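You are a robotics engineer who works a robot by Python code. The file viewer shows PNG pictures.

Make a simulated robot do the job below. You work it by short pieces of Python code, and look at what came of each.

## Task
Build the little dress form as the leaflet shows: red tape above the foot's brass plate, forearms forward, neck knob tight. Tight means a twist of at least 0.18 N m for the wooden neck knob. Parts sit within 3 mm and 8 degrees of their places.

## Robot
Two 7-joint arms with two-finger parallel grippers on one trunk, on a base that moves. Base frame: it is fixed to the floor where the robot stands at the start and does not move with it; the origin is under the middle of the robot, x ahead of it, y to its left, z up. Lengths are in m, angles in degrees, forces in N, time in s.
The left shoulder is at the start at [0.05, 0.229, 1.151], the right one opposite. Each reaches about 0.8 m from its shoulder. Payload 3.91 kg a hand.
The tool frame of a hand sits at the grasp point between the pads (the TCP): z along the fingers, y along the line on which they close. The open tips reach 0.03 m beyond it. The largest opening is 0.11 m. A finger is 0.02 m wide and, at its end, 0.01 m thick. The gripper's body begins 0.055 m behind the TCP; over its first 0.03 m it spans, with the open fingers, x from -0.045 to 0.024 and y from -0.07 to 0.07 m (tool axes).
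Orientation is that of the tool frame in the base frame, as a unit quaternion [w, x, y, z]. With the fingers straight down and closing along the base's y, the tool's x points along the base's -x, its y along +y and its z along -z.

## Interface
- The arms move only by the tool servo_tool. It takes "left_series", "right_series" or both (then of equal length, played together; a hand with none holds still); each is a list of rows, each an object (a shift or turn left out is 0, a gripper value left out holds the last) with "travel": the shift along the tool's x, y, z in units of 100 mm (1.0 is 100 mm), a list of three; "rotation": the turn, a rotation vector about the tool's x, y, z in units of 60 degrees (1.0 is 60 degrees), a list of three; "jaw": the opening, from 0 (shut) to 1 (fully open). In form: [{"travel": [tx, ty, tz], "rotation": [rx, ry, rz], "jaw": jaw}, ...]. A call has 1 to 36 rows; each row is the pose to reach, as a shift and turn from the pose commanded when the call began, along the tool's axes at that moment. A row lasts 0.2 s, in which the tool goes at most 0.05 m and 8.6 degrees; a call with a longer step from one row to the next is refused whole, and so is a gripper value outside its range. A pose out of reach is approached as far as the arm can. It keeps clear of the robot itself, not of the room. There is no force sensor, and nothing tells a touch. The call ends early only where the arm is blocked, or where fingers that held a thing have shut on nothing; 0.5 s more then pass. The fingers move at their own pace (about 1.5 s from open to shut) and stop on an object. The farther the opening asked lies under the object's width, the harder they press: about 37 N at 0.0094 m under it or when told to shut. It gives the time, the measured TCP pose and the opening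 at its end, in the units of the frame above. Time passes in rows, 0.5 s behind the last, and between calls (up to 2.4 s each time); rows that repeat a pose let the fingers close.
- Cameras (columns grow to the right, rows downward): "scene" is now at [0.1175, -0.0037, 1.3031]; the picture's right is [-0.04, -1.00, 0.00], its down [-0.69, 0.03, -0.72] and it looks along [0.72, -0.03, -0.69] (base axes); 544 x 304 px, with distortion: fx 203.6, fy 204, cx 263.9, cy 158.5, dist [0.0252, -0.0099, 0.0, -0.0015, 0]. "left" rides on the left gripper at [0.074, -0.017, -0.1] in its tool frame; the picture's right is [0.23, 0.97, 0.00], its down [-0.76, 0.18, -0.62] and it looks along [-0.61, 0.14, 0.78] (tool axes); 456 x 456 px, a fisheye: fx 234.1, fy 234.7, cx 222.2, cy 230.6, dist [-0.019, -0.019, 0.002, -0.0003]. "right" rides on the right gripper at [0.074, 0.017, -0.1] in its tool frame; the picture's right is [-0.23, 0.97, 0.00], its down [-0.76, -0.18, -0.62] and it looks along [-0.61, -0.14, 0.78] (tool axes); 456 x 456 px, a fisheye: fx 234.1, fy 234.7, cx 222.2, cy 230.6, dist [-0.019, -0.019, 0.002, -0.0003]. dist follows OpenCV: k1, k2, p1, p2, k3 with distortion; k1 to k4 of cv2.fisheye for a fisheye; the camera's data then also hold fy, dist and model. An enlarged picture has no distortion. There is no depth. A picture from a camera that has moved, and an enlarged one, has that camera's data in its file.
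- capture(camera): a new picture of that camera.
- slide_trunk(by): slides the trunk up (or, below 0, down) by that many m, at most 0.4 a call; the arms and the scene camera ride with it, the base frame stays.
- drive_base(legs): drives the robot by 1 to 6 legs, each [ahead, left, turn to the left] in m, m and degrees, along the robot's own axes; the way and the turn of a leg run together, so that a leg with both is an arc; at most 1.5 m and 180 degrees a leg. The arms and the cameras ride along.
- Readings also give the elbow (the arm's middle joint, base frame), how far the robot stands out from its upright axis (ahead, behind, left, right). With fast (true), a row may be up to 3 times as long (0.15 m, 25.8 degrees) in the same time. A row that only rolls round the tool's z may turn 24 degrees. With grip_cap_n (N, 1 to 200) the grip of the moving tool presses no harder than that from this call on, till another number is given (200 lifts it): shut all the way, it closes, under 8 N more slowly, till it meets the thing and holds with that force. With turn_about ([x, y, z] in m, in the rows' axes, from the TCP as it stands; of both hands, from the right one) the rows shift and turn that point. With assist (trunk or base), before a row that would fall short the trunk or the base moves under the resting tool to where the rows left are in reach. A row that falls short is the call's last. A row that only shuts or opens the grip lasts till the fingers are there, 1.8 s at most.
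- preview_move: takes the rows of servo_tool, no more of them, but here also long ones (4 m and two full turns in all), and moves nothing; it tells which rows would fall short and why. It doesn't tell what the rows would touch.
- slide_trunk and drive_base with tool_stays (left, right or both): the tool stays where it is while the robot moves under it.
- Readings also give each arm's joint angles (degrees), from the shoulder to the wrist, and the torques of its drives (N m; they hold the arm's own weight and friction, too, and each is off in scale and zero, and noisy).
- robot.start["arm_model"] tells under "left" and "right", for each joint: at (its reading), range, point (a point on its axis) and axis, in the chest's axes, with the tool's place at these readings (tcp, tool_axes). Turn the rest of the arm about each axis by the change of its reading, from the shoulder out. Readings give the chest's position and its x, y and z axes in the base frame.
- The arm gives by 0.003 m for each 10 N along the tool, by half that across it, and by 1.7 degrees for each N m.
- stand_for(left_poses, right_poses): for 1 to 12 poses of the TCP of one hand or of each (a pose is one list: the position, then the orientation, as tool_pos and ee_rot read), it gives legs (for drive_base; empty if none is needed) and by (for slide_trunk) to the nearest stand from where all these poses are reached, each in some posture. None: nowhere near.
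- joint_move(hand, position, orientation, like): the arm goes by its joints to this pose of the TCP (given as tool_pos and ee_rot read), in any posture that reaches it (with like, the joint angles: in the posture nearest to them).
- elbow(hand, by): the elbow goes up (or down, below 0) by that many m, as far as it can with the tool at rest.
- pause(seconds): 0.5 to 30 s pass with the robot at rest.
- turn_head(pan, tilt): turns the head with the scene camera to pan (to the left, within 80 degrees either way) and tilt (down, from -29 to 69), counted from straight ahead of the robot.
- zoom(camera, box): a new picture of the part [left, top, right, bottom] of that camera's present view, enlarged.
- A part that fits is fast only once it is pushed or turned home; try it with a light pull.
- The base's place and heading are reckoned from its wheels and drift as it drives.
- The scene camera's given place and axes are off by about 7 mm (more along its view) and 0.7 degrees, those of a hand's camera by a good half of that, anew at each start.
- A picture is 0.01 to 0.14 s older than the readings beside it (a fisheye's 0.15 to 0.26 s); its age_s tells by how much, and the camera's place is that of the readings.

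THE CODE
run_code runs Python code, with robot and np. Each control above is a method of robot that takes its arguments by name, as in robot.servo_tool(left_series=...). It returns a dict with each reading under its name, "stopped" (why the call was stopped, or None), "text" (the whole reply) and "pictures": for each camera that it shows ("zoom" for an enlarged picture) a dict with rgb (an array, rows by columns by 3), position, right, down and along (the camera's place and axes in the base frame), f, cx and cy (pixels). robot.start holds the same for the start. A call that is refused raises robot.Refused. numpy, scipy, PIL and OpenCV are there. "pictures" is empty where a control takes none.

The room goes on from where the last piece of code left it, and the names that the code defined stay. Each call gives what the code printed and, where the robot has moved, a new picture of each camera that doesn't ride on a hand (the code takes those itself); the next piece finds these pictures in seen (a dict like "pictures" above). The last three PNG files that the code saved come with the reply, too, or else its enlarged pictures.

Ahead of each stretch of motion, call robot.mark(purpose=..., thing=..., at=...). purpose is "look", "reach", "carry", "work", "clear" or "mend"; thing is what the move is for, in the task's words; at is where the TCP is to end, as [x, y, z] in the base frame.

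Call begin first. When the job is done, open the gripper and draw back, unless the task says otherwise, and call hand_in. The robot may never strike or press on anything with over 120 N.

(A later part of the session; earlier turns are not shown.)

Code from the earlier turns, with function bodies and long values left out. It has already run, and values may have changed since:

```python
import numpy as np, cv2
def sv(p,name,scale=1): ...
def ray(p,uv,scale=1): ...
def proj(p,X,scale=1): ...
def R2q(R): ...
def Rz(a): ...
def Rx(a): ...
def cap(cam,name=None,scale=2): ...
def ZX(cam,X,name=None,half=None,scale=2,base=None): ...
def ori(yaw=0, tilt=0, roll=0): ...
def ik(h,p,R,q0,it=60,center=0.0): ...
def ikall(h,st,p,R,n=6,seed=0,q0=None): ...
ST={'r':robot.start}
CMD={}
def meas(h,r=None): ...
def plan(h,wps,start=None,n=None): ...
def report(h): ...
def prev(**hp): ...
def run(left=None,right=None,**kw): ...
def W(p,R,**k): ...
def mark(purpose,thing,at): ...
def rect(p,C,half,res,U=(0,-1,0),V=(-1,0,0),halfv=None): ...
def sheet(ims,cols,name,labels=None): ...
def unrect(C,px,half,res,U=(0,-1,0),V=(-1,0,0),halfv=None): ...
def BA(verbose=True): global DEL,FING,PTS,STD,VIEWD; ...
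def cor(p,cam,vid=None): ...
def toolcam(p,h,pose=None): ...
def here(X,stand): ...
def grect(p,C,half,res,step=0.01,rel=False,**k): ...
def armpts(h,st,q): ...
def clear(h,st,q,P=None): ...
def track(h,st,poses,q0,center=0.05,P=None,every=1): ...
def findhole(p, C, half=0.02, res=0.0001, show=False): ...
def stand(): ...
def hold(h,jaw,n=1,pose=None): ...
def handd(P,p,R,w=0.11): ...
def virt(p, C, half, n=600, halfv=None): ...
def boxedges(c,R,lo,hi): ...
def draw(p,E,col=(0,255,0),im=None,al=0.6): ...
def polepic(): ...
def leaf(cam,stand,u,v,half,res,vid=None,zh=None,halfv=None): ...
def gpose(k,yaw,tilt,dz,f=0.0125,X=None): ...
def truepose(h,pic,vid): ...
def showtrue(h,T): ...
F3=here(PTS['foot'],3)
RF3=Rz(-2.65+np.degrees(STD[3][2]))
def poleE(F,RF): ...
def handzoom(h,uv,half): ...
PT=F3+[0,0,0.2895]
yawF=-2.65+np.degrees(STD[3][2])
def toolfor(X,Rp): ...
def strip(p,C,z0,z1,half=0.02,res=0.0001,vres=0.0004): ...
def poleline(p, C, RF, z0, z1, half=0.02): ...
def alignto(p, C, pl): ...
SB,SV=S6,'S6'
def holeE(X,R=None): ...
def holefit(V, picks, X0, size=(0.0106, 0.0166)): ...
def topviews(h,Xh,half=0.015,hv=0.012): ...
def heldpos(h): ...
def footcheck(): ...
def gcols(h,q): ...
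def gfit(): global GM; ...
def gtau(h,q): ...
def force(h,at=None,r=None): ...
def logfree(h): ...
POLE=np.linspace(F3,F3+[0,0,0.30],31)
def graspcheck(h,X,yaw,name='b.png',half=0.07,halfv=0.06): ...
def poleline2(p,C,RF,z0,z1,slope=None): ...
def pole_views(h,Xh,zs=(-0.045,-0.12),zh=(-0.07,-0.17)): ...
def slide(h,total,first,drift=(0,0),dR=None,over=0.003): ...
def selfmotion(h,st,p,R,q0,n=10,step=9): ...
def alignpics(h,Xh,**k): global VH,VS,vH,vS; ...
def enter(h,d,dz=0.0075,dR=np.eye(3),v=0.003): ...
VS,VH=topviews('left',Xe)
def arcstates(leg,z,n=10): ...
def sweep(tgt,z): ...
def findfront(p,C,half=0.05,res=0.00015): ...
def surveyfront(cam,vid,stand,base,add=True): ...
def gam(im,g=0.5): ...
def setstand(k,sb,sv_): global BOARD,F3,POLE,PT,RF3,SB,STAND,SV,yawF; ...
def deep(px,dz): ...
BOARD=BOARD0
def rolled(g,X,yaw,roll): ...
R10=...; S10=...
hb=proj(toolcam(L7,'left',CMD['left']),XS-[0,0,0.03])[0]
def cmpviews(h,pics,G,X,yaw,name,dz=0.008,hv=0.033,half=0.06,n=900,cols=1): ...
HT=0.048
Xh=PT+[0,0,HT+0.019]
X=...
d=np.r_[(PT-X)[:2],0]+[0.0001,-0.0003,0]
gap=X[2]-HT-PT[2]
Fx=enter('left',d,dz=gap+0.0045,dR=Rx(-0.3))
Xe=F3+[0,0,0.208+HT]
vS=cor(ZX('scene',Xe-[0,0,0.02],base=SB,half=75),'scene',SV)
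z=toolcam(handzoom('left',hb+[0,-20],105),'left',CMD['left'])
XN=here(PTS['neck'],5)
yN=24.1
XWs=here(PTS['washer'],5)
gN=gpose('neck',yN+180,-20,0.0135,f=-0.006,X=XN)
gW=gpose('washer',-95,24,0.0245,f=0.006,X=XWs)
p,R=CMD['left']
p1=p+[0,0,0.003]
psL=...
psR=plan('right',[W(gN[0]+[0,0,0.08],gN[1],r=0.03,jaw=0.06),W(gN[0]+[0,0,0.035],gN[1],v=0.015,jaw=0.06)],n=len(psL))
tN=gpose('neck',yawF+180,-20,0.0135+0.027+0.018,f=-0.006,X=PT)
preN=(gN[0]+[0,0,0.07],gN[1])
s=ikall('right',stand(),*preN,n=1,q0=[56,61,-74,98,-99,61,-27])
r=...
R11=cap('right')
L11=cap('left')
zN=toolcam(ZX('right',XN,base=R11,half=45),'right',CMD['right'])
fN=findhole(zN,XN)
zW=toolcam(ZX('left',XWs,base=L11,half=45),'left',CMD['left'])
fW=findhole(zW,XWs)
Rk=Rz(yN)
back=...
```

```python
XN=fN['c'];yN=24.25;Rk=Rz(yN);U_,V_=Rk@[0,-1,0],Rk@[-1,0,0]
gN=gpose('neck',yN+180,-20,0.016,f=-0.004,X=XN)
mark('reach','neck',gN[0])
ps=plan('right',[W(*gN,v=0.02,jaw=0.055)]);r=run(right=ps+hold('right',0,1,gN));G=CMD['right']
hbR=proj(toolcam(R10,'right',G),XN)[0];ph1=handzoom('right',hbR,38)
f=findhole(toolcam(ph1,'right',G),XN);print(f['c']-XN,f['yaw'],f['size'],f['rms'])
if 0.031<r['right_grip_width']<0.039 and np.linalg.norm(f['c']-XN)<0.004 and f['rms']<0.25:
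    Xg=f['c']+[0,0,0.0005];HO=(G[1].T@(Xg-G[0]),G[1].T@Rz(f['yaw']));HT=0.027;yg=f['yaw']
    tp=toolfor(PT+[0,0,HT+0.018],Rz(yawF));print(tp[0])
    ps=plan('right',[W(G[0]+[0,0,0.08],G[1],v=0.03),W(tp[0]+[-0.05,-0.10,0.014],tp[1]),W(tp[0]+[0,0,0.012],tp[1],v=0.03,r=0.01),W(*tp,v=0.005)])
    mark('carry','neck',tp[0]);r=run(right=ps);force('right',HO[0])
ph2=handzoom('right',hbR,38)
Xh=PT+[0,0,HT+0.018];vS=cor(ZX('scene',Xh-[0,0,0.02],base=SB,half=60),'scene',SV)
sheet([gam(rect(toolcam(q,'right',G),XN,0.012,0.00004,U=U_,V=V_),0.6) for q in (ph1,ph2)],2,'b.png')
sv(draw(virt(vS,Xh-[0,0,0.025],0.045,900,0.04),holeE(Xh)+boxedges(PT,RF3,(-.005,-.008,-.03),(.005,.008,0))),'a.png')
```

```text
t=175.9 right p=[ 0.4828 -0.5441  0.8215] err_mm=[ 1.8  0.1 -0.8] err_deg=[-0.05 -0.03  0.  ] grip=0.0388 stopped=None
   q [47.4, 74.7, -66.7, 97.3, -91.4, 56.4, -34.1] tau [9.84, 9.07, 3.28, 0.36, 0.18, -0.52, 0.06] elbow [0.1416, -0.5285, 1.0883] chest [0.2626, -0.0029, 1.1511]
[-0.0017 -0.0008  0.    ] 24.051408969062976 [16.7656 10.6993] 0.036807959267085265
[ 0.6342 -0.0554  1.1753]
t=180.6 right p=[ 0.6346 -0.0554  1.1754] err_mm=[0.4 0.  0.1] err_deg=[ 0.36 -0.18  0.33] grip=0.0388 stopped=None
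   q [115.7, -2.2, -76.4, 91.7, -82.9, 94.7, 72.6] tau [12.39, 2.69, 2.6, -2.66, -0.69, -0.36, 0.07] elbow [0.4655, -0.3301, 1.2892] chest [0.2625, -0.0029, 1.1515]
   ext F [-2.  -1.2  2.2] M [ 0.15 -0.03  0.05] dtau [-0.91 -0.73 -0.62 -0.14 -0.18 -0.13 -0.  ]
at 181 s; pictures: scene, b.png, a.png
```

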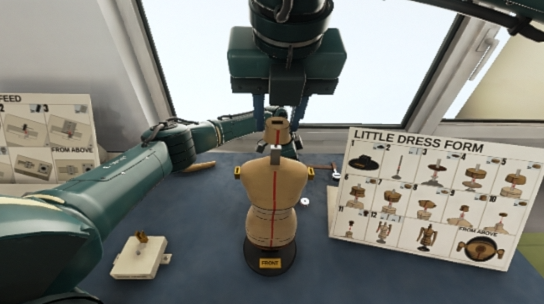

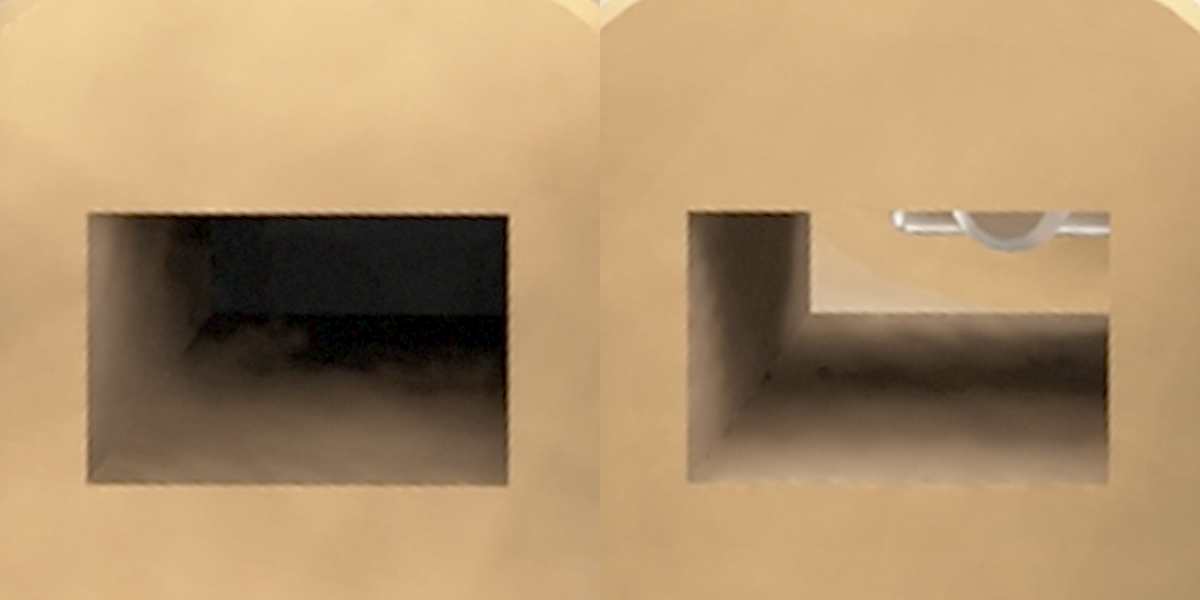

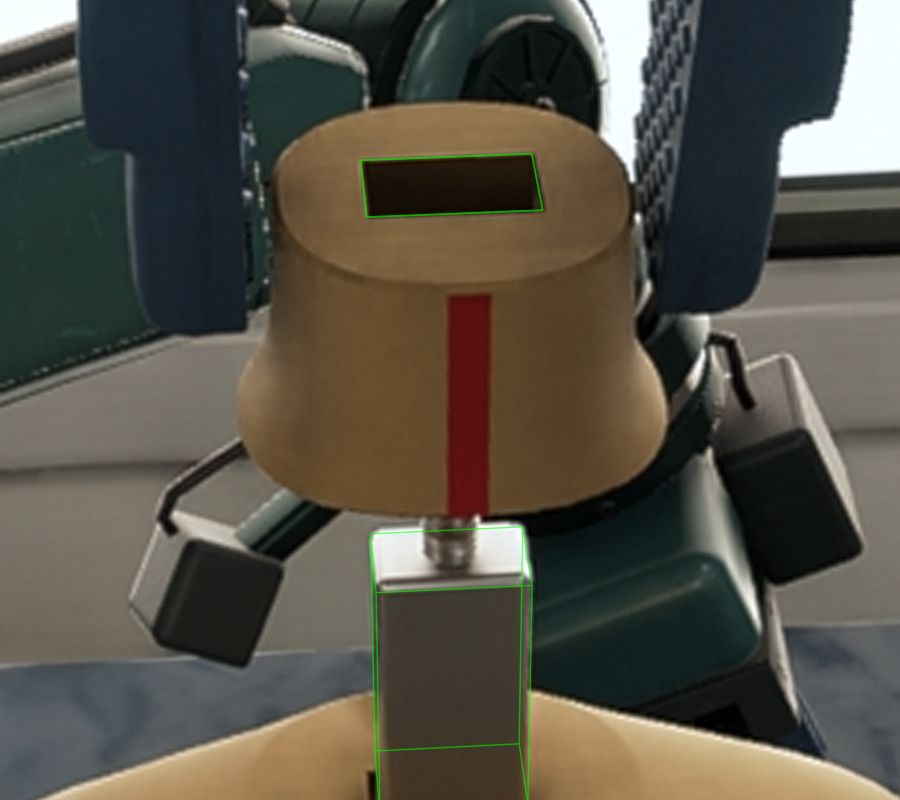

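```python
import inspect
tc=toolcam(ph2,'right',G)
def topart(px,depth):
    P=unrect(XN,px,0.012,0.00004,U=U_,V=V_);c=np.array(tc['position']);z=Xg[2]-depth
    Q=c+(P-c)*(z-c[2])/(P[2]-c[2]);return (Rz(-yg)@(Q-Xg))*1000
for n,px,d in [('top L',(87,212),0),('top R',(509,486),0),('bot',(210,312),HT),('pole',(293,235),HT+0.018),('stud',(412,300),HT+0.006)]:
    print(n,topart(px,d))
print(heldpos('right')-PT)
im=rect(tc,XN,0.012,0.00004,U=U_,V=V_)
print(type(im)); sv(im,'a.png')
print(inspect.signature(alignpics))
```

```text
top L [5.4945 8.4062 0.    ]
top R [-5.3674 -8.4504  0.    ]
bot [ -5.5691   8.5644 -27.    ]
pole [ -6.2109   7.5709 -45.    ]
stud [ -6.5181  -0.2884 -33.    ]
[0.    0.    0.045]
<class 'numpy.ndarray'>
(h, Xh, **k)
at 181 s; pictures: a.png
```

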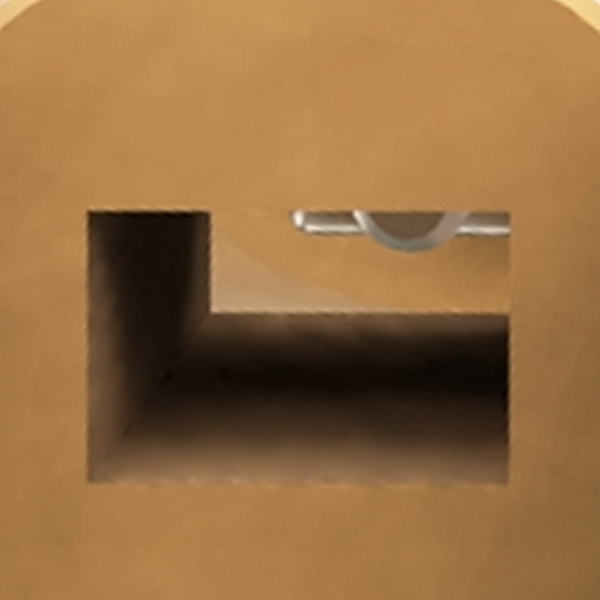

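```python
print(topart((412,191),HT+0.018-0.0115), Rz(-yg)@(np.array(tc['position'])-Xg))
ph3=robot.zoom(camera='right',box=[150,110,270,230])['pictures']['zoom'] if False else None
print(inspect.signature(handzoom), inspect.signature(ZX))
print(ph2.keys(), ph2['rgb'].shape, ph2['f'], ph2.get('age_s'))
```

```text
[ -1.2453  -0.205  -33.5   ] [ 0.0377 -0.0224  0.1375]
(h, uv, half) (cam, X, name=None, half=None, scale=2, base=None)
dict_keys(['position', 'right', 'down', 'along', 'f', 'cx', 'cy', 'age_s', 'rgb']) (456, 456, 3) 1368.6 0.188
at 181 s; pictures: none, as the robot has not moved
```

```python
p0=robot.capture(camera='right')['pictures']['right']
uv=proj(p0,heldpos('right'));print(uv)
ph3=handzoom('right',uv,38)
sv(np.hstack([rect(toolcam(ph3,'right',G),XN,0.012,0.00004,U=U_,V=V_),im]),'a.png')
```

```text
[[224.5324 213.5032]]
Traceback (most recent call last):
  File "code101", line 3, in <module>
    ph3=handzoom('right',uv,38)
  File "code53", line 7, in handzoom
    u=min(max(uv[0],half),456-half);v=min(max(uv[1],half),456-half);return Z([u-half,v-half,u+half,v+half],cam=h)
          ~~~^^^^^^^^^^^^
ValueError: The truth value of an array with more than one element is ambiguous. Use a.any() or a.all()
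at 181 s; pictures: none, as the robot has not moved
```

```python
ph3=handzoom('right',uv[0],38)
sv(np.hstack([rect(toolcam(ph3,'right',G),XN,0.012,0.00004,U=U_,V=V_),im]),'a.png')
```

```text
at 181 s; pictures: a.png
```

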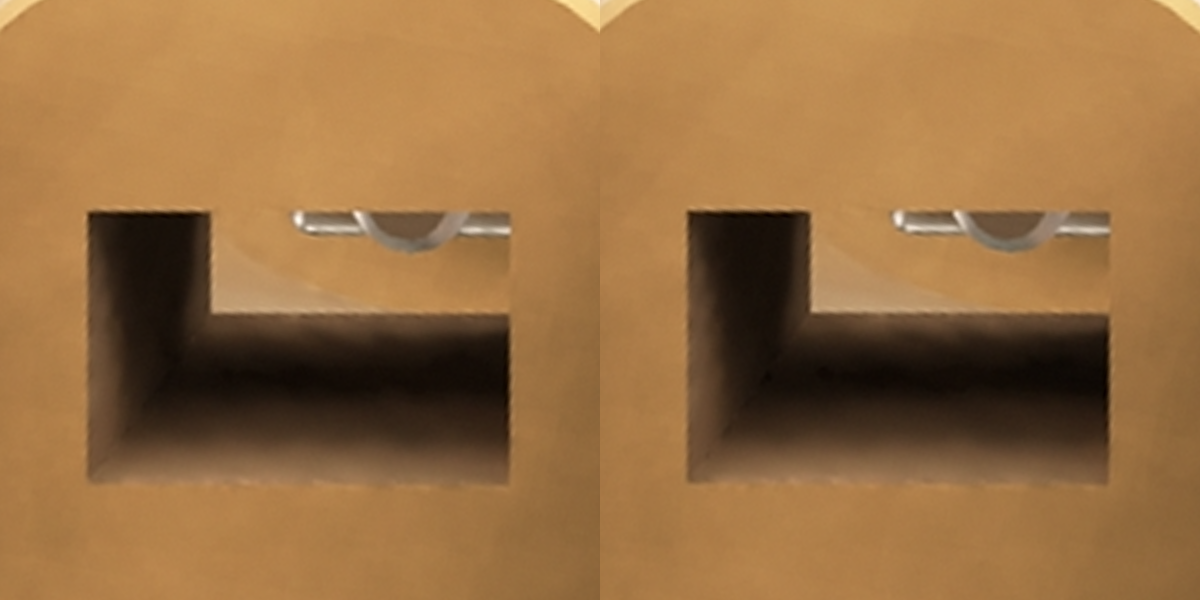

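```python
logfree('right');gfit()
d=Rz(yawF)@np.array([-0.0011,-0.00025,0])
mark('carry','neck',CMD['right'][0]+d-[0,0,0.0515])
Fx=enter('right',d,dz=0.0225)
print(ST['r']['stopped'],meas('right')[0]-CMD['right'][0])
ph3=handzoom('right',uv[0],38)
sv(rect(toolcam(ph3,'right',G),XN,0.012,0.00004,U=U_,V=V_),'a.png')
_=ZX('scene',PT-[0,0,0.01],'b.png',half=25,base=S10)
```

```text
masses [2.6508 0.5629 1.3694] rms 1.0416695920814605
t=182.3 right p=[ 0.6336 -0.056   1.1528] err_mm=[ 0.5 -0.4  0. ] err_deg=[ 0.21 -0.17 -0.16] grip=0.0388 stopped=None
   q [113.9, -1.7, -78.2, 94.7, -84.6, 92.9, 74.9] tau [12.36, 3.45, 2.93, -2.47, -0.66, -0.32, 0.11] elbow [0.4689, -0.3356, 1.2812] chest [0.2626, -0.0029, 1.1515]
   ext F [-0.6  0.9  1.5] M [-0.23  0.12 -0.04] dtau [-0.79  0.48 -0.25  0.04 -0.13 -0.09  0.04]
None [ 0.0005 -0.0004  0.    ]
at 182 s; pictures: scene, a.png, b.png
```

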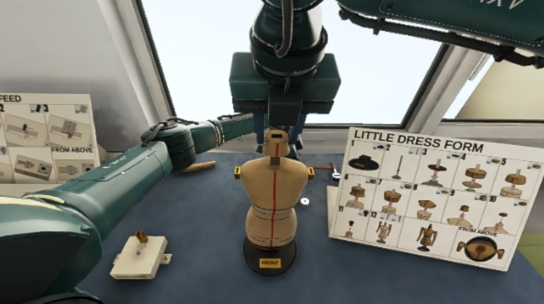

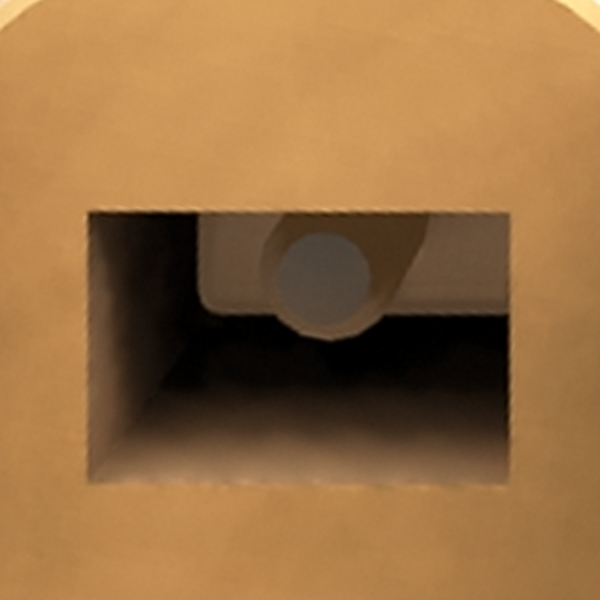

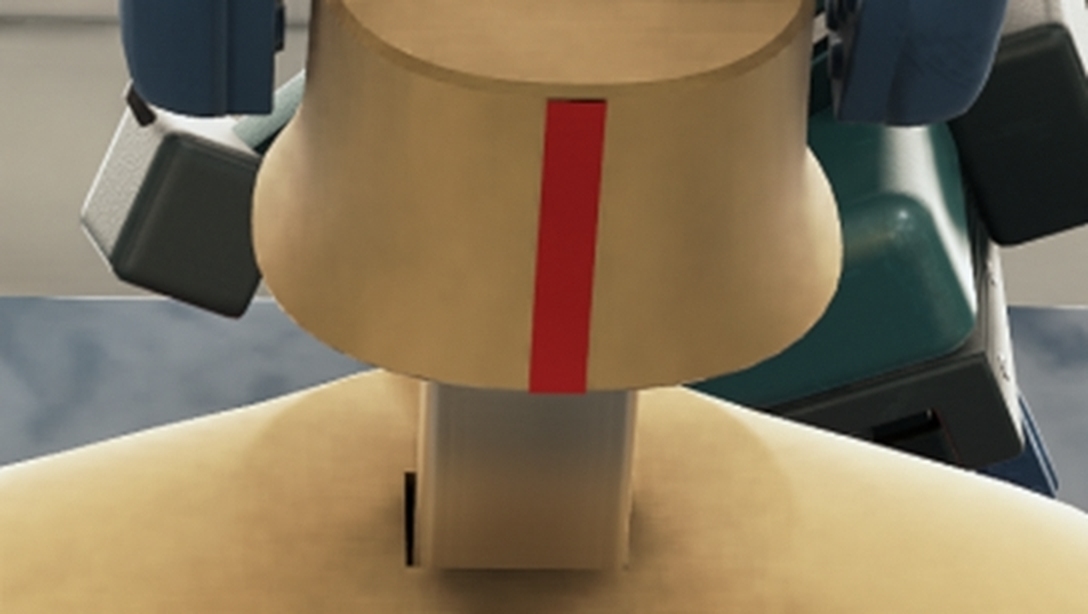

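```python
p,R=CMD['right'];e=p-[0,0,0.029]
run(right=plan('right',[W(e+[0,0,0.006],R,v=0.02,r=0),W(e-[0,0,0.003],R,v=0.005)]));force('right',HO[0])
print(heldpos('right')-PT, meas('right')[0]-CMD['right'][0])
ph3=handzoom('right',uv[0],38)
sv(rect(toolcam(ph3,'right',G),XN,0.012,0.00004,U=U_,V=V_),'a.png')
_=ZX('scene',PT-[0,0,0.015],'b.png',half=25,base=S10)
```

```text
t=183.8 right p=[ 0.6339 -0.0537  1.1242] err_mm=[0.8 1.9 3.4] err_deg=[ 0.12 -0.17 -0.3 ] grip=0.0388 stopped=None
   q [111.5, -1.7, -80.9, 97.4, -87.3, 90.5, 77.1] tau [10.89, 1.96, 1.72, -1.58, 0.17, -0.32, 0.13] elbow [0.4709, -0.3338, 1.265] chest [0.2622, -0.0029, 1.1516]
   ext F [ 0.6 -0.1  6.1] M [-0.27 -0.12 -0.03] dtau [-2.41 -0.72 -1.58  0.77  0.71 -0.11  0.06]
[-0.0011 -0.0002 -0.0095] [0.0008 0.0019 0.0034]
at 184 s; pictures: scene, a.png, b.png
```

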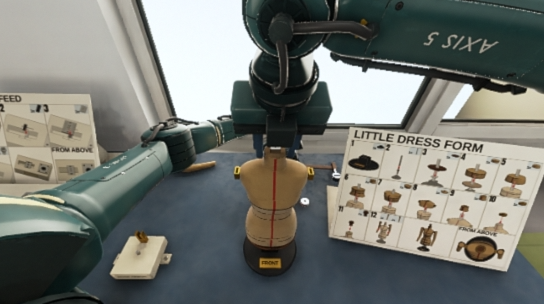

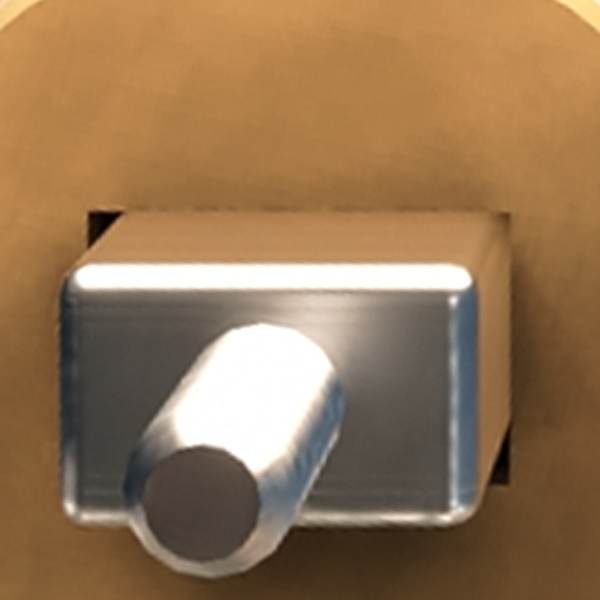

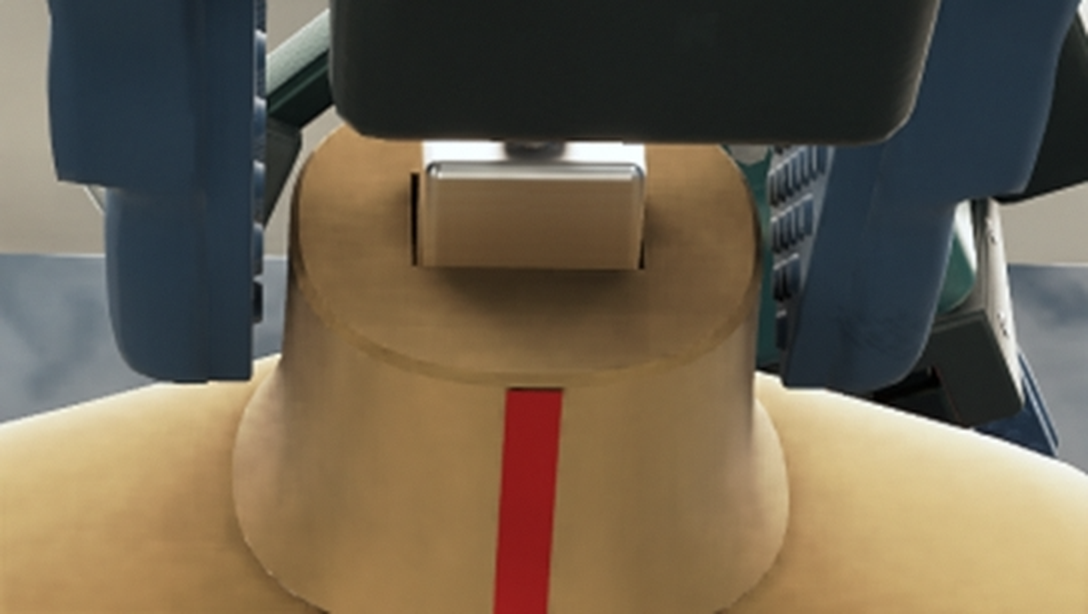

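```python
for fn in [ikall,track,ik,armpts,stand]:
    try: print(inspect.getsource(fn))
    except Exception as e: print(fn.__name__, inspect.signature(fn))
st=stand()
for nm,p,R in [('view',PT+RF3@[0,-0.11,-0.04],ori(yawF-90,-70)),('steady',PT+RF3@[0,-0.012,-0.105],ori(yawF-90,-70)),('steadyU',PT+RF3@[0,-0.012,-0.105],ori(yawF+90,70))]:
    print(nm);_=ikall('right',st,p,R,12,ST['r']['right_joint angles'])
print({k:np.round(v,3) for k,v in PTS.items()})
```

```text
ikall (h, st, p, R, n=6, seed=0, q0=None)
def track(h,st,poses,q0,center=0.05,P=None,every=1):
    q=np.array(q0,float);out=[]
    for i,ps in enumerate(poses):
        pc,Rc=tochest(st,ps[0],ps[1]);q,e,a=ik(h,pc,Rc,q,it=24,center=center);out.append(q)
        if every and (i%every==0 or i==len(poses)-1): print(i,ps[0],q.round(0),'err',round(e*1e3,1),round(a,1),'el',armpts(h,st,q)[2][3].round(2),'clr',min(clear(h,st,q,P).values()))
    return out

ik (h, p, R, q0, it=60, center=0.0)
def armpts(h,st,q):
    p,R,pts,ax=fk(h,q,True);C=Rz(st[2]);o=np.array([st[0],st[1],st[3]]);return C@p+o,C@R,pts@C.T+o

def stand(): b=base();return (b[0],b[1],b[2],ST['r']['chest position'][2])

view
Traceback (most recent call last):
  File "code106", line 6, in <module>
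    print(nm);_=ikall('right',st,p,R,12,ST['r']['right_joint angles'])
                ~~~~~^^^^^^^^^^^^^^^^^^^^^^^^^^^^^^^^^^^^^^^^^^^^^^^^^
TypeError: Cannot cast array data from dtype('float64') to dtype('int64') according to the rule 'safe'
at 184 s; pictures: none, as the robot has not moved
```

```python
for nm,p,R in [('view',PT+RF3@[0,-0.11,-0.04],ori(yawF-90,-70)),('steady',PT+RF3@[0,-0.012,-0.105],ori(yawF-90,-70)),('steadyU',PT+RF3@[0,-0.012,-0.105],ori(yawF+90,70))]:
    print(nm);_=ikall('right',st,p,R,12,q0=ST['r']['right_joint angles'])
print({k:np.round(v,3) for k,v in PTS.items()})
_=cap('scene','a.png',2)
s=cor(ZX('scene',PT-[0,0,0.12],base=S10,half=130),'scene',SV);sv(s['rgb'],'b.png',2)
```

```text
view
steady
steadyU
{'A': array([0.651, 0.425, 0.815]), 'B': array([0.641, 0.131, 0.814]), 'bobbin': array([ 0.762, -0.168,  0.79 ]), 'chest': array([ 0.902, -0.612,  0.829]), 'foot': array([ 0.623, -0.048,  0.825]), 'fork': array([0.633, 0.261, 0.81 ]), 'frFL': array([ 0.591, -0.021,  0.793]), 'frFR': array([ 0.589, -0.073,  0.793]), 'frNL': array([ 0.569, -0.02 ,  0.792]), 'frNR': array([ 0.566, -0.072,  0.793]), 'hookF': array([0.496, 0.281, 0.816]), 'neck': array([ 0.476, -0.536,  0.806]), 'pcol': array([ 0.953, -0.167,  0.81 ]), 'plate': array([0.822, 0.278, 0.793]), 'ptip': array([ 0.954, -0.104,  0.803]), 'sh': array([0.915, 0.007, 0.827]), 'waist': array([0.787, 0.122, 0.827]), 'washer': array([ 0.882, -0.155,  0.789])}
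at 184 s; pictures: a.png, b.png
```

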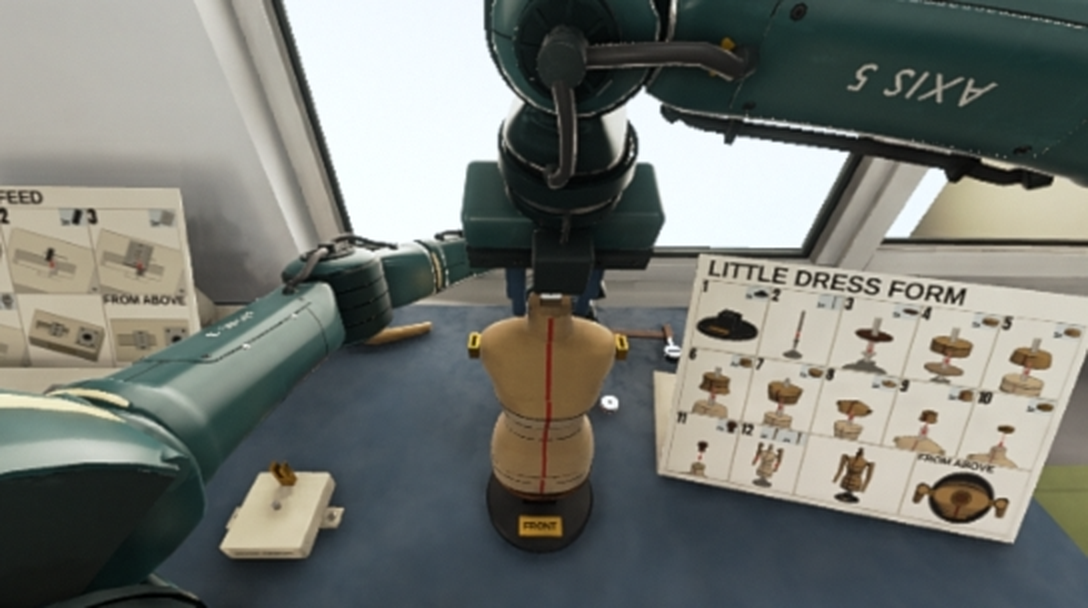

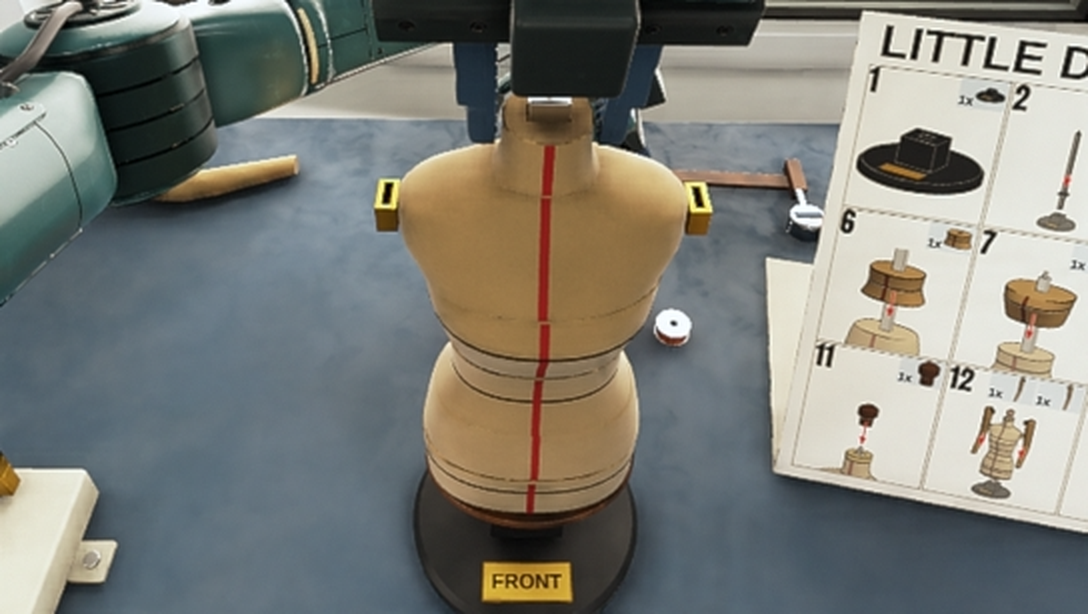

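```python
def showik(h,st,p,R,n=10,q0=None):
    L=ikall(h,st,p,R,n,q0=q0)
    for s in L:
        q=np.array(s if np.ndim(s[0])==0 else s[0]);print('  ',q.round(0),'el',armpts(h,st,q)[2][3].round(2),clear(h,st,q))
    return L
for nm,p,R in [('view',PT+RF3@[0,-0.11,-0.04],ori(yawF-90,-70)),('steady',PT+RF3@[0,-0.012,-0.105],ori(yawF-90,-70)),('steadyU',PT+RF3@[0,-0.012,-0.105],ori(yawF+90,70))]:
    print(nm,R.round(2).tolist());L=ikall('right',st,p,R,12,q0=ST['r']['right_joint angles']);print(L[:6])
```

```text
view [[0.02, 1.0, 0.05], [0.34, -0.06, 0.94], [0.94, 0.0, -0.34]]
[(45.843415009866746, array([ 72.,  34., -68.,  98., -45.,  63., -62.]), array([ 0.36, -0.49,  1.08])), (45.843124584349596, array([ 73.,  34., -69.,  98., -43.,  62., -63.]), array([ 0.36, -0.49,  1.08])), (45.84452872613197, array([ 68.,  33., -62.,  98., -49.,  66., -59.]), array([ 0.36, -0.48,  1.06])), (42.28465912584255, array([ 60.,  28., -51.,  98., 122., -73., 126.]), array([ 0.37, -0.46,  1.02])), (45.8440390892775, array([ 69.,  33., -65.,  98., -47.,  64., -61.]), array([ 0.36, -0.48,  1.07])), (45.839989534210105, array([ 86.,  37., -86.,  98., -29.,  56., -74.]), array([ 0.36, -0.5 ,  1.13]))]
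steady [[0.02, 1.0, 0.05], [0.34, -0.06, 0.94], [0.94, 0.0, -0.34]]
[(45.03121997159187, array([ 69.,  23., -78.,  99., -52.,  48., -62.]), array([ 0.4 , -0.45,  1.05])), (45.03171553419304, array([ 67.,  23., -76.,  99., -55.,  49., -60.]), array([ 0.4 , -0.44,  1.04])), (43.24706160816207, array([  90.,   23., -104.,   99.,  -18.,   36.,  -86.]), array([ 0.42, -0.45,  1.15])), (43.805140676967184, array([ 60.,  21., -67.,  99., -64.,  56., -56.]), array([ 0.4 , -0.43,  1.01])), (42.02114543971281, array([ 56.,  19., -62.,  99., 112., -60., 127.]), array([ 0.39, -0.42,  0.99])), (45.032887478330466, array([ 63.,  22., -71.,  99., -60.,  53., -58.]), array([ 0.4 , -0.44,  1.02]))]
steadyU [[-0.02, -1.0, 0.05], [-0.34, 0.06, 0.94], [-0.94, 0.0, -0.34]]
[(45.035980239253846, array([ 76.,  24., -87.,  99., -42.,  43., 112.]), array([ 0.41, -0.45,  1.08])), (14.512963630152512, array([ 112.,   12., -132.,   99., -145.,  -41., -126.]), array([ 0.44, -0.4 ,  1.26])), (38.05882026108617, array([ 49.,  15., -53.,  99., 104., -67., -51.]), array([ 0.39, -0.39,  0.96])), (14.514350696276892, array([ 112.,   12., -132.,   99., -145.,  -41., -126.]), array([ 0.44, -0.4 ,  1.26])), (43.33423181059656, array([  90.,   23., -104.,   99.,  -18.,   36.,   94.]), array([ 0.42, -0.45,  1.15])), (45.032866003441754, array([ 85.,  24., -98.,  99., -27.,  38., 101.]), array([ 0.42, -0.46,  1.12]))]
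at 184 s; pictures: none, as the robot has not moved
```

```python
p,R=CMD['right'];RS=ori(yawF-90,-70);pV=PT+RF3@[0,-0.12,-0.035]
wr=[W(p+[0,0,0.003],R,v=0.008,jaw=0.06),W(p+[0,0,0.05],R,v=0.09,jaw=0.085,r=0.015),W(PT+RF3@[0,-0.07,0.06],ori(222,-45),v=0.15,jaw=0.10,r=0.03),W(pV,RS,v=0.15,jaw=0.105)]
PR=plan('right',wr);print(len(PR))
_=track('right',st,PR,ST['r']['right_joint angles'],every=2)
FORM=np.array([PT+RF3@[a*np.cos(t),b*np.sin(t),z] for a,b,z in [(0.003,0.003,0.0125),(.008,.008,0),(.019,.019,-.0065),(.021,.023,-.033),(.03,.05,-.045),(.035,.06,-.06),(.04,.058,-.09),(.036,.05,-.12)] for t in np.linspace(0,2*np.pi,24)]+[PT+RF3@[x,s*.07,-.055] for x in (-.005,.015) for s in (-1,1)])
def fingd(P,p,R,w):
    L=(P-p)@R
    return min(np.linalg.norm(np.maximum(0,np.maximum(np.array([-.011,w/2,-.055])-L*[1,s,1],L*[1,s,1]-np.array([.011,w/2+.014,.03]))),axis=1).min() for s in (-1,1))
print([(round(fingd(FORM,a,b,c or 0.04),3),round(handd(FORM,a,b),3)) for a,b,c in PR])
gW2=gW+np.r_[(fW['c']-XWs)[:2],0];print(gW2)
RL=CMD['left'][1]
PL=plan('left',[W(gW2+[0,0,0.006],RL,v=0.03,r=0),W(gW2+[0,0,0.0005],RL,v=0.008)]);print(len(PL))
prev(right=PR)
```

```text
16
0 [ 0.6331 -0.0556  1.1241] [114.  -1. -83.  98. -85.  89.  77.] err 0.0 0.0 el [ 0.47 -0.33  1.28] clr 0.283
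2 [ 0.633  -0.0654  1.1708] [119.   4. -81.  98. -81.  86.  68.] err 0.0 0.0 el [ 0.45 -0.35  1.31] clr 0.308
4 [ 0.6328 -0.0864  1.1725] [117.  13. -80. 107. -84.  76.  56.] err 0.0 0.0 el [ 0.43 -0.4   1.29] clr 0.293
6 [ 0.6325 -0.1072  1.1725] [111.  22. -78. 112. -87.  68.  41.] err 0.0 0.0 el [ 0.41 -0.44  1.26] clr 0.276
8 [ 0.6321 -0.1267  1.1641] [103.  30. -75. 115. -84.  59.  21.] err 0.0 0.0 el [ 0.39 -0.47  1.22] clr 0.252
10 [ 0.6314 -0.1431  1.141 ] [ 91.  35. -71. 114. -75.  54.  -4.] err 0.0 0.0 el [ 0.37 -0.49  1.16] clr 0.217
12 [ 0.6305 -0.1582  1.1123] [ 78.  36. -66. 109. -61.  56. -33.] err 0.0 0.0 el [ 0.36 -0.5   1.11] clr 0.178
14 [ 0.6297 -0.1721  1.0858] [ 69.  34. -62. 100. -51.  65. -55.] err 0.0 0.0 el [ 0.36 -0.48  1.07] clr 0.142
15 [ 0.6295 -0.1753  1.0798] [ 68.  33. -61.  98. -48.  67. -60.] err 0.0 0.0 el [ 0.36 -0.48  1.06] clr 0.131
[(np.float64(0.011), np.float64(0.052)), (np.float64(0.026), np.float64(0.078)), (np.float64(0.039), np.float64(0.095)), (np.float64(0.032), np.float64(0.097)), (np.float64(0.026), np.float64(0.1)), (np.float64(0.023), np.float64(0.104)), (np.float64(0.025), np.float64(0.108)), (np.float64(0.028), np.float64(0.113)), (np.float64(0.033), np.float64(0.117)), (np.float64(0.037), np.float64(0.121)), (np.float64(0.038), np.float64(0.119)), (np.float64(0.043), np.float64(0.111)), (np.float64(0.045), np.float64(0.107)), (np.float64(0.048), np.float64(0.107)), (np.float64(0.046), np.float64(0.108)), (np.float64(0.044), np.float64(0.109))]
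Traceback (most recent call last):
  File "code109", line 10, in <module>
    gW2=gW+np.r_[(fW['c']-XWs)[:2],0];print(gW2)
        ~~^~~~~~~~~~~~~~~~~~~~~~~~~~~
ValueError: setting an array element with a sequence. The requested array has an inhomogeneous shape after 2 dimensions. The detected shape was (2, 3) + inhomogeneous part.
at 184 s; pictures: none, as the robot has not moved
```

```python
p,R=CMD['right'];p1=p+[0.0003,0.0012,0.0025]
PR=[(p1,R,None),(p1,R,0.055)]+plan('right',wr[1:],start=(p1,R))
print([x[2] for x in PR])
gW2=gW[0]+np.r_[(fW['c']-XWs)[:2],0];print(gW2)
RL=CMD['left'][1]
PL=plan('left',[W(gW2+[0,0,0.006],RL,v=0.02,r=0),W(gW2+[0,0,0.0005],RL,v=0.006)]);print(len(PL),len(PR))
prev(right=PR)
mark('clear','neck',pV)
r=run(right=PR[:2])
mark('reach','brass washer',gW2)
r=run(left=PL,right=PR[2:])
force('left')
b=cap('left');c=cap('right');sv(np.hstack([b['rgb'][::-1,::-1],c['rgb']]),'a.png',1.3)
qW=toolcam(ZX('left',fW['c'],base=b,half=70),'left',CMD['left']);sv(qW['rgb'][::-1,::-1],'b.png',2)
```

```text
[None, 0.055, 0.085, 0.1, 0.1, 0.1, 0.1, 0.1, 0.1, 0.105, 0.105, 0.105, 0.105, 0.105, 0.105, 0.105, 0.105]
[ 0.8964 -0.1595  0.813 ]
4 17
{'right': 17} every row is in reach
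t=184.5 right p=[ 0.6333 -0.0541  1.1226] err_mm=[-0.1  0.3 -0.7] err_deg=[-0.    0.19 -0.2 ] grip=0.0546 stopped=None
   q [111.4, -2.0, -81.0, 97.1, -86.9, 90.7, 77.0] tau [12.57, 3.64, 3.28, -2.2, -0.56, -0.29, 0.07] elbow [0.4703, -0.3295, 1.267] chest [0.2625, -0.0029, 1.1514]
t=188.0 left p=[ 0.8942 -0.162   0.8139] err_mm=[-2.2 -2.5  0.4] err_deg=[-0.04  0.02 -0.39] grip=0.0551 stopped=None
   q [68.8, 20.3, -77.3, 44.7, 91.1, -63.1, -50.5] tau [17.7, 0.92, 3.77, 1.99, 0.45, 0.28, 0.08] elbow [0.7028, 0.1332, 1.0468] chest [0.2627, -0.0028, 1.1515]
t=188.0 right p=[ 0.6309 -0.1759  1.0796] err_mm=[ 1.4 -0.6 -0.2] err_deg=[ 0.3  -0.15 -0.21] grip=0.1051 stopped=None
   q [62.0, 29.3, -52.7, 97.1, -55.4, 71.8, -55.7] tau [15.15, -0.15, 3.18, 1.06, 1.07, -0.71, 0.03] elbow [0.3635, -0.4679, 1.0322] chest [0.2627, -0.0028, 1.1515]
   ext F [-0.8  0.9  0.9] M [-0.18 -0.19  0.09] dtau [-0.16 -0.56 -0.34 -0.41 -0.   -0.12 -0.01]
at 188 s; pictures: scene, a.png, b.png
```

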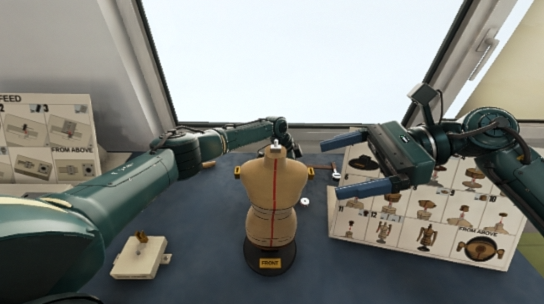

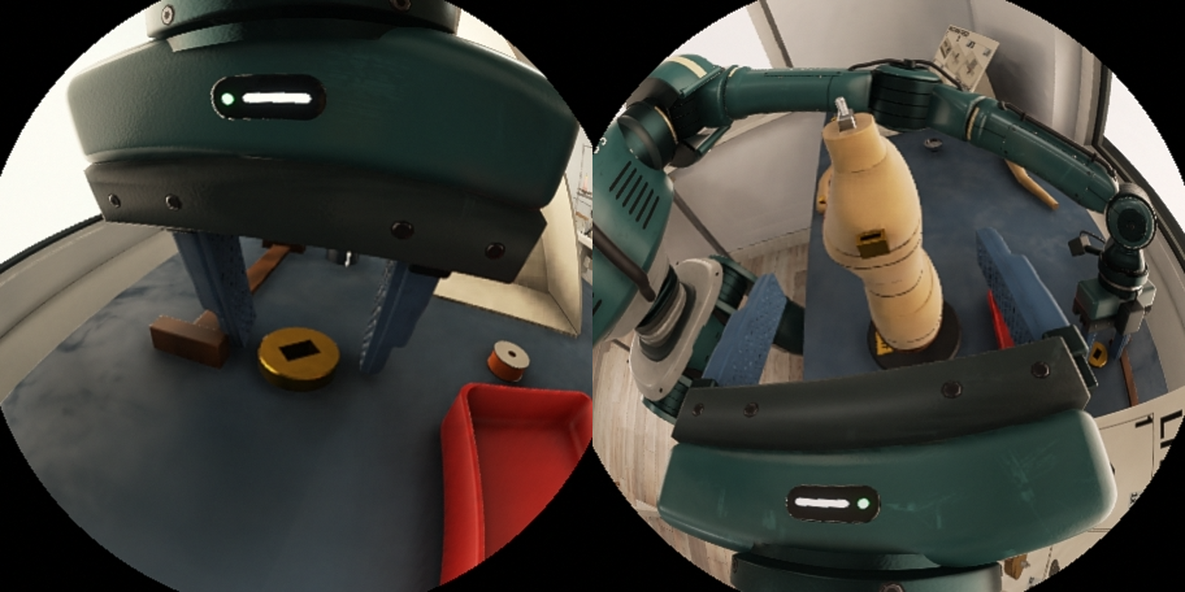

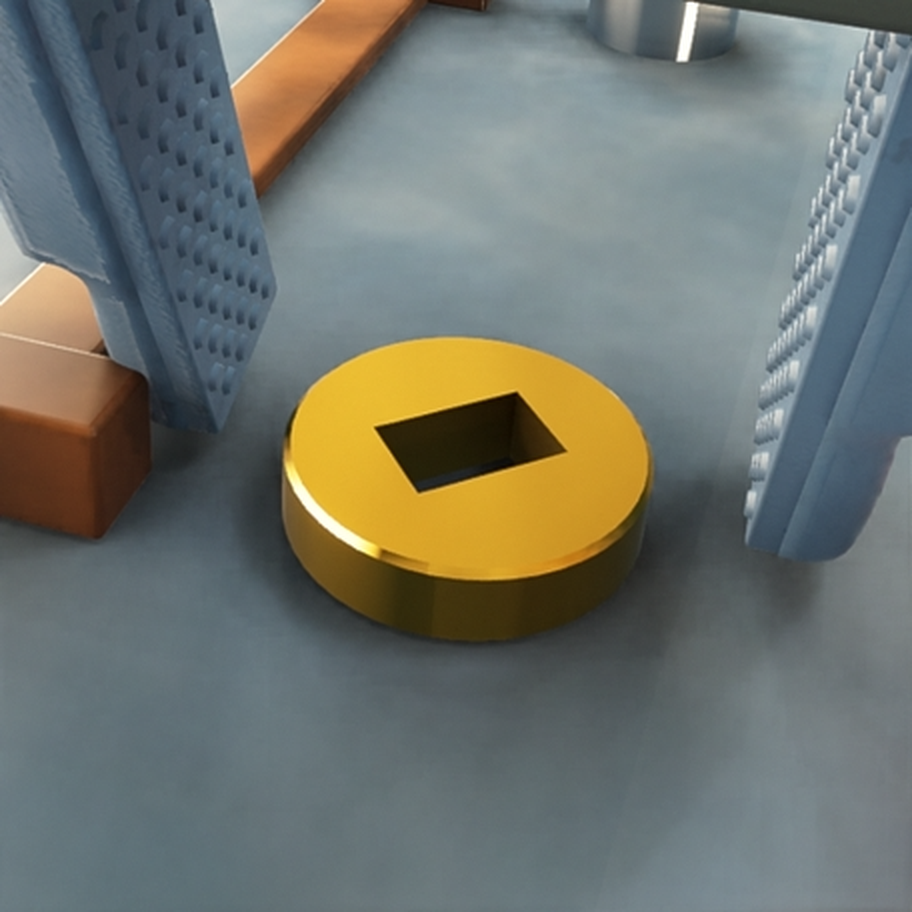

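```python
f2=findhole(qW,fW['c']);print(f2)
p,R=CMD['left'];print('washer top in tool',R.T@(f2['c']-p),'mid',R.T@(f2['c']-[0,0,.0045]-p))
N=456
for uv in [(218,432),(275,295),(746,545)]:
    u=np.array([N-1-uv[0]/2,N-1-uv[1]/2]);o,dv=ray(qW,u) if len(ray(qW,u))==2 else (qW['position'],ray(qW,u))
    ol=R.T@(np.array(o)-p);dl=R.T@dv
    for s in (-1,1):
        t=(s*0.0275-ol[1])/dl[1]
        if t>0: print(uv,s,(ol+t*dl).round(4), (p+R@(ol+t*dl)).round(4))
sv(rect(qW,f2['c'],0.035,0.0001),'a.png')
```

```text
{'c': array([ 0.8969, -0.1627,  0.7885]), 'yaw': np.float64(-55.229442280282946), 'size': array([16.7156, 10.7356]), 'rms': 0.03493859277290706, 'im': array([[[ 59,  67,  71],
        [ 59,  67,  70],
        [ 58,  66,  70],
        ...,
        [128, 145, 150],
        [128, 145, 151],
        [128, 145, 151]],

       [[ 58,  67,  70],
        [ 58,  66,  69],
        [ 58,  66,  69],
        ...,
        [129, 146, 151],
        [129, 146, 152],
        [129, 146, 153]],

       [[ 57,  66,  69],
        [ 57,  65,  68],
        [ 57,  65,  68],
        ...,
        [129, 146, 152],
        [129, 146, 152],
        [129, 146, 152]],

       ...,

       [[ 64,  66,  65],
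        [ 65,  67,  66],
        [ 65,  68,  67],
        ...,
        [133, 146, 150],
        [133, 147, 150],
        [134, 147, 150]],

       [[ 64,  67,  65],
        [ 65,  67,  66],
        [ 65,  68,  67],
        ...,
        [133, 147, 150],
        [134, 147, 151],
        [134, 147, 151]],

       [[ 66,  68,  67],
        [ 66,  68,  67],
        [ 65,  68,  67],
        ...,
        [134, 147, 151],
        [134, 147, 151],
        [135, 148, 151]]], shape=(400, 400, 3), dtype=uint8)}
washer top in tool [0.0073 0.0008 0.0241] mid [0.0092 0.0008 0.0282]
(218, 432) 1 [0.0106 0.0275 0.0279] [ 0.9236 -0.1636  0.7837]
(275, 295) 1 [-0.0078  0.0275  0.0287] [ 0.9222 -0.1806  0.7905]
(746, 545) -1 [ 0.0154 -0.0275  0.0179] [ 0.8696 -0.1504  0.7909]
at 188 s; pictures: a.png
```

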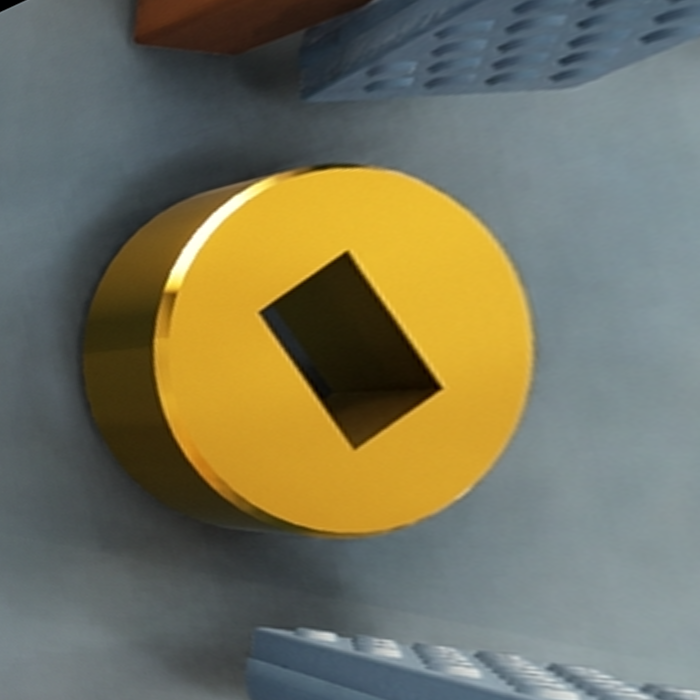

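```python
p,R=CMD['left'];xh=R[:,0]*[1,1,0];xh/=np.linalg.norm(xh)
pg=p+xh*0.0025+R[:,1]*0.0006-[0,0,0.0013]
r=run(left=[((p+pg)/2,R,0.05),(pg,R,0.045),(pg,R,0.0),(pg,R,0.0)],grip_cap_n=20)
force('left')
b=cap('left');qW2=toolcam(ZX('left',f2['c'],base=b,half=60),'left',CMD['left']);sv(qW2['rgb'][::-1,::-1],'b.png',2)
f3=findhole(qW2,f2['c']);print({k:v for k,v in f3.items() if k!='im'})
```

```text
t=189.5 left p=[ 0.8951 -0.1586  0.8113] err_mm=[-2.1 -1.5 -0.9] err_deg=[-0.12  0.01 -0.06] grip=0.0375 stopped=None
   q [68.5, 20.8, -77.2, 45.1, 91.0, -62.8, -50.4] tau [17.74, 1.69, 3.94, 2.16, 0.45, 0.31, 0.05] elbow [0.699, 0.135, 1.0488] chest [0.2626, -0.0029, 1.1515]
   ext F [-0.2 -0.4  0.2] M [ 0.01 -0.08  0.07] dtau [-0.07  0.15 -0.2  -0.25  0.   -0.09 -0.04]
{'c': array([ 0.8965, -0.1649,  0.7885]), 'yaw': np.float64(-55.75461117072027), 'size': array([16.9456, 10.8736]), 'rms': 0.032677934363987596}
at 190 s; pictures: scene, b.png
```

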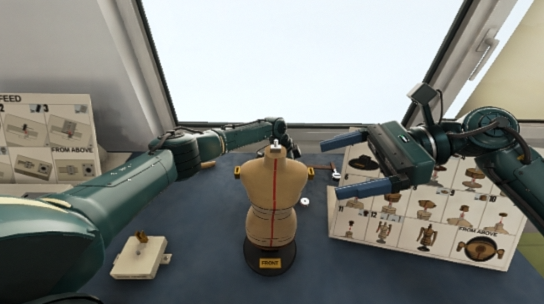

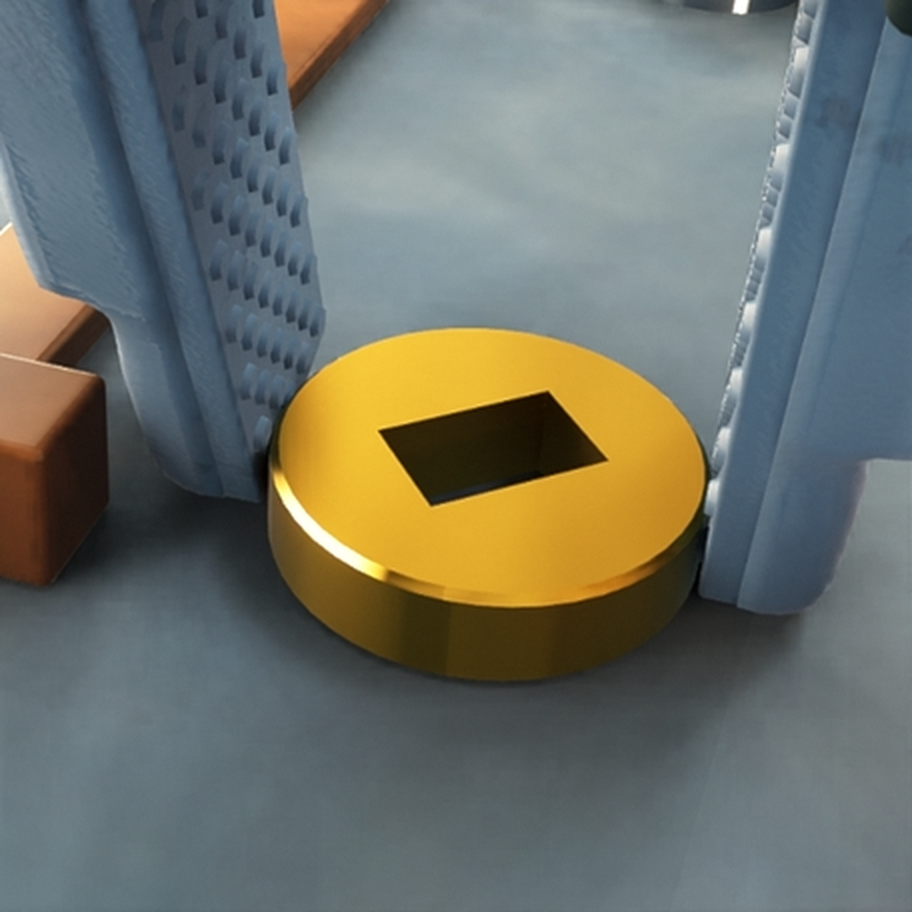

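```python
G=CMD['left'];cpos=np.array(qW2['position']);Xg=cpos+(f3['c']-cpos)*0.990;yg=f3['yaw']
HO=(G[1].T@(Xg-G[0]),G[1].T@Rz(yg));HT=0.009;print(HO[0])
pH,RH=toolfor(PT+[0,0,0.019+HT],RF3);print(pH,RH.round(2))
p,R=G
wl=[W(p+[0,0,0.02],R,v=0.04,r=0.005),W(p+[-0.01,0.01,0.14],ori(-88,24),v=0.16,r=0.05),W(np.array([0.79,-0.09,1.18]),ori(-62,24),v=0.18,r=0.06),W(pH+[0.02,0,0.02],RH,v=0.12,r=0.015),W(pH+[0,0,0.004],RH,v=0.03,r=0),W(pH,RH,v=0.008)]
PL=plan('left',wl);print(len(PL))
OBS=np.r_[BOARD,FORM]
_=track('left',st,PL,ST['r']['left_joint angles'],every=2,P=OBS)
prev(left=PL)
print([(round(fingd(OBS,a,b,0.04),3),round(handd(OBS,a,b),3)) for a,b,c in PL])
```

```text
[ 0.0031 -0.0001  0.0236]
[ 0.6315 -0.0508  1.1656] [[-0.67  0.68  0.3 ]
 [ 0.62  0.74 -0.27]
 [-0.41  0.   -0.91]]
10
0 [ 0.8972 -0.157   0.829 ] [ 70.  22. -76.  47.  90. -65. -49.] err 0.0 0.0 el [0.71 0.14 1.05] clr 0.072
2 [ 0.8618 -0.1321  1.0118] [ 84.  36. -75.  79.  88. -77. -13.] err 0.0 0.0 el [0.72 0.21 1.13] clr 0.125
4 [ 0.8024 -0.098   1.1456] [100.  41. -73.  94.  93. -90.  15.] err 0.0 0.0 el [0.71 0.24 1.2 ] clr 0.121
6 [ 0.7048 -0.0659  1.1835] [111.  45. -74. 113.  99. -96.  48.] err 0.0 0.0 el [0.7  0.27 1.24] clr 0.109
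8 [ 0.6315 -0.0508  1.169 ] [118.  45. -77. 127. 104. -95.  70.] err 0.0 0.0 el [0.69 0.27 1.27] clr 0.095
9 [ 0.6315 -0.0508  1.1656] [119.  45. -79. 128. 104. -93.  70.] err 0.0 0.0 el [0.69 0.27 1.27] clr 0.092
{'left': 10} every row is in reach
[(np.float64(0.169), np.float64(0.134)), (np.float64(0.136), np.float64(0.113)), (np.float64(0.111), np.float64(0.116)), (np.float64(0.115), np.float64(0.102)), (np.float64(0.124), np.float64(0.103)), (np.float64(0.095), np.float64(0.101)), (np.float64(0.057), np.float64(0.097)), (np.float64(0.025), np.float64(0.102)), (np.float64(0.02), np.float64(0.095)), (np.float64(0.019), np.float64(0.092))]
at 190 s; pictures: scene
```

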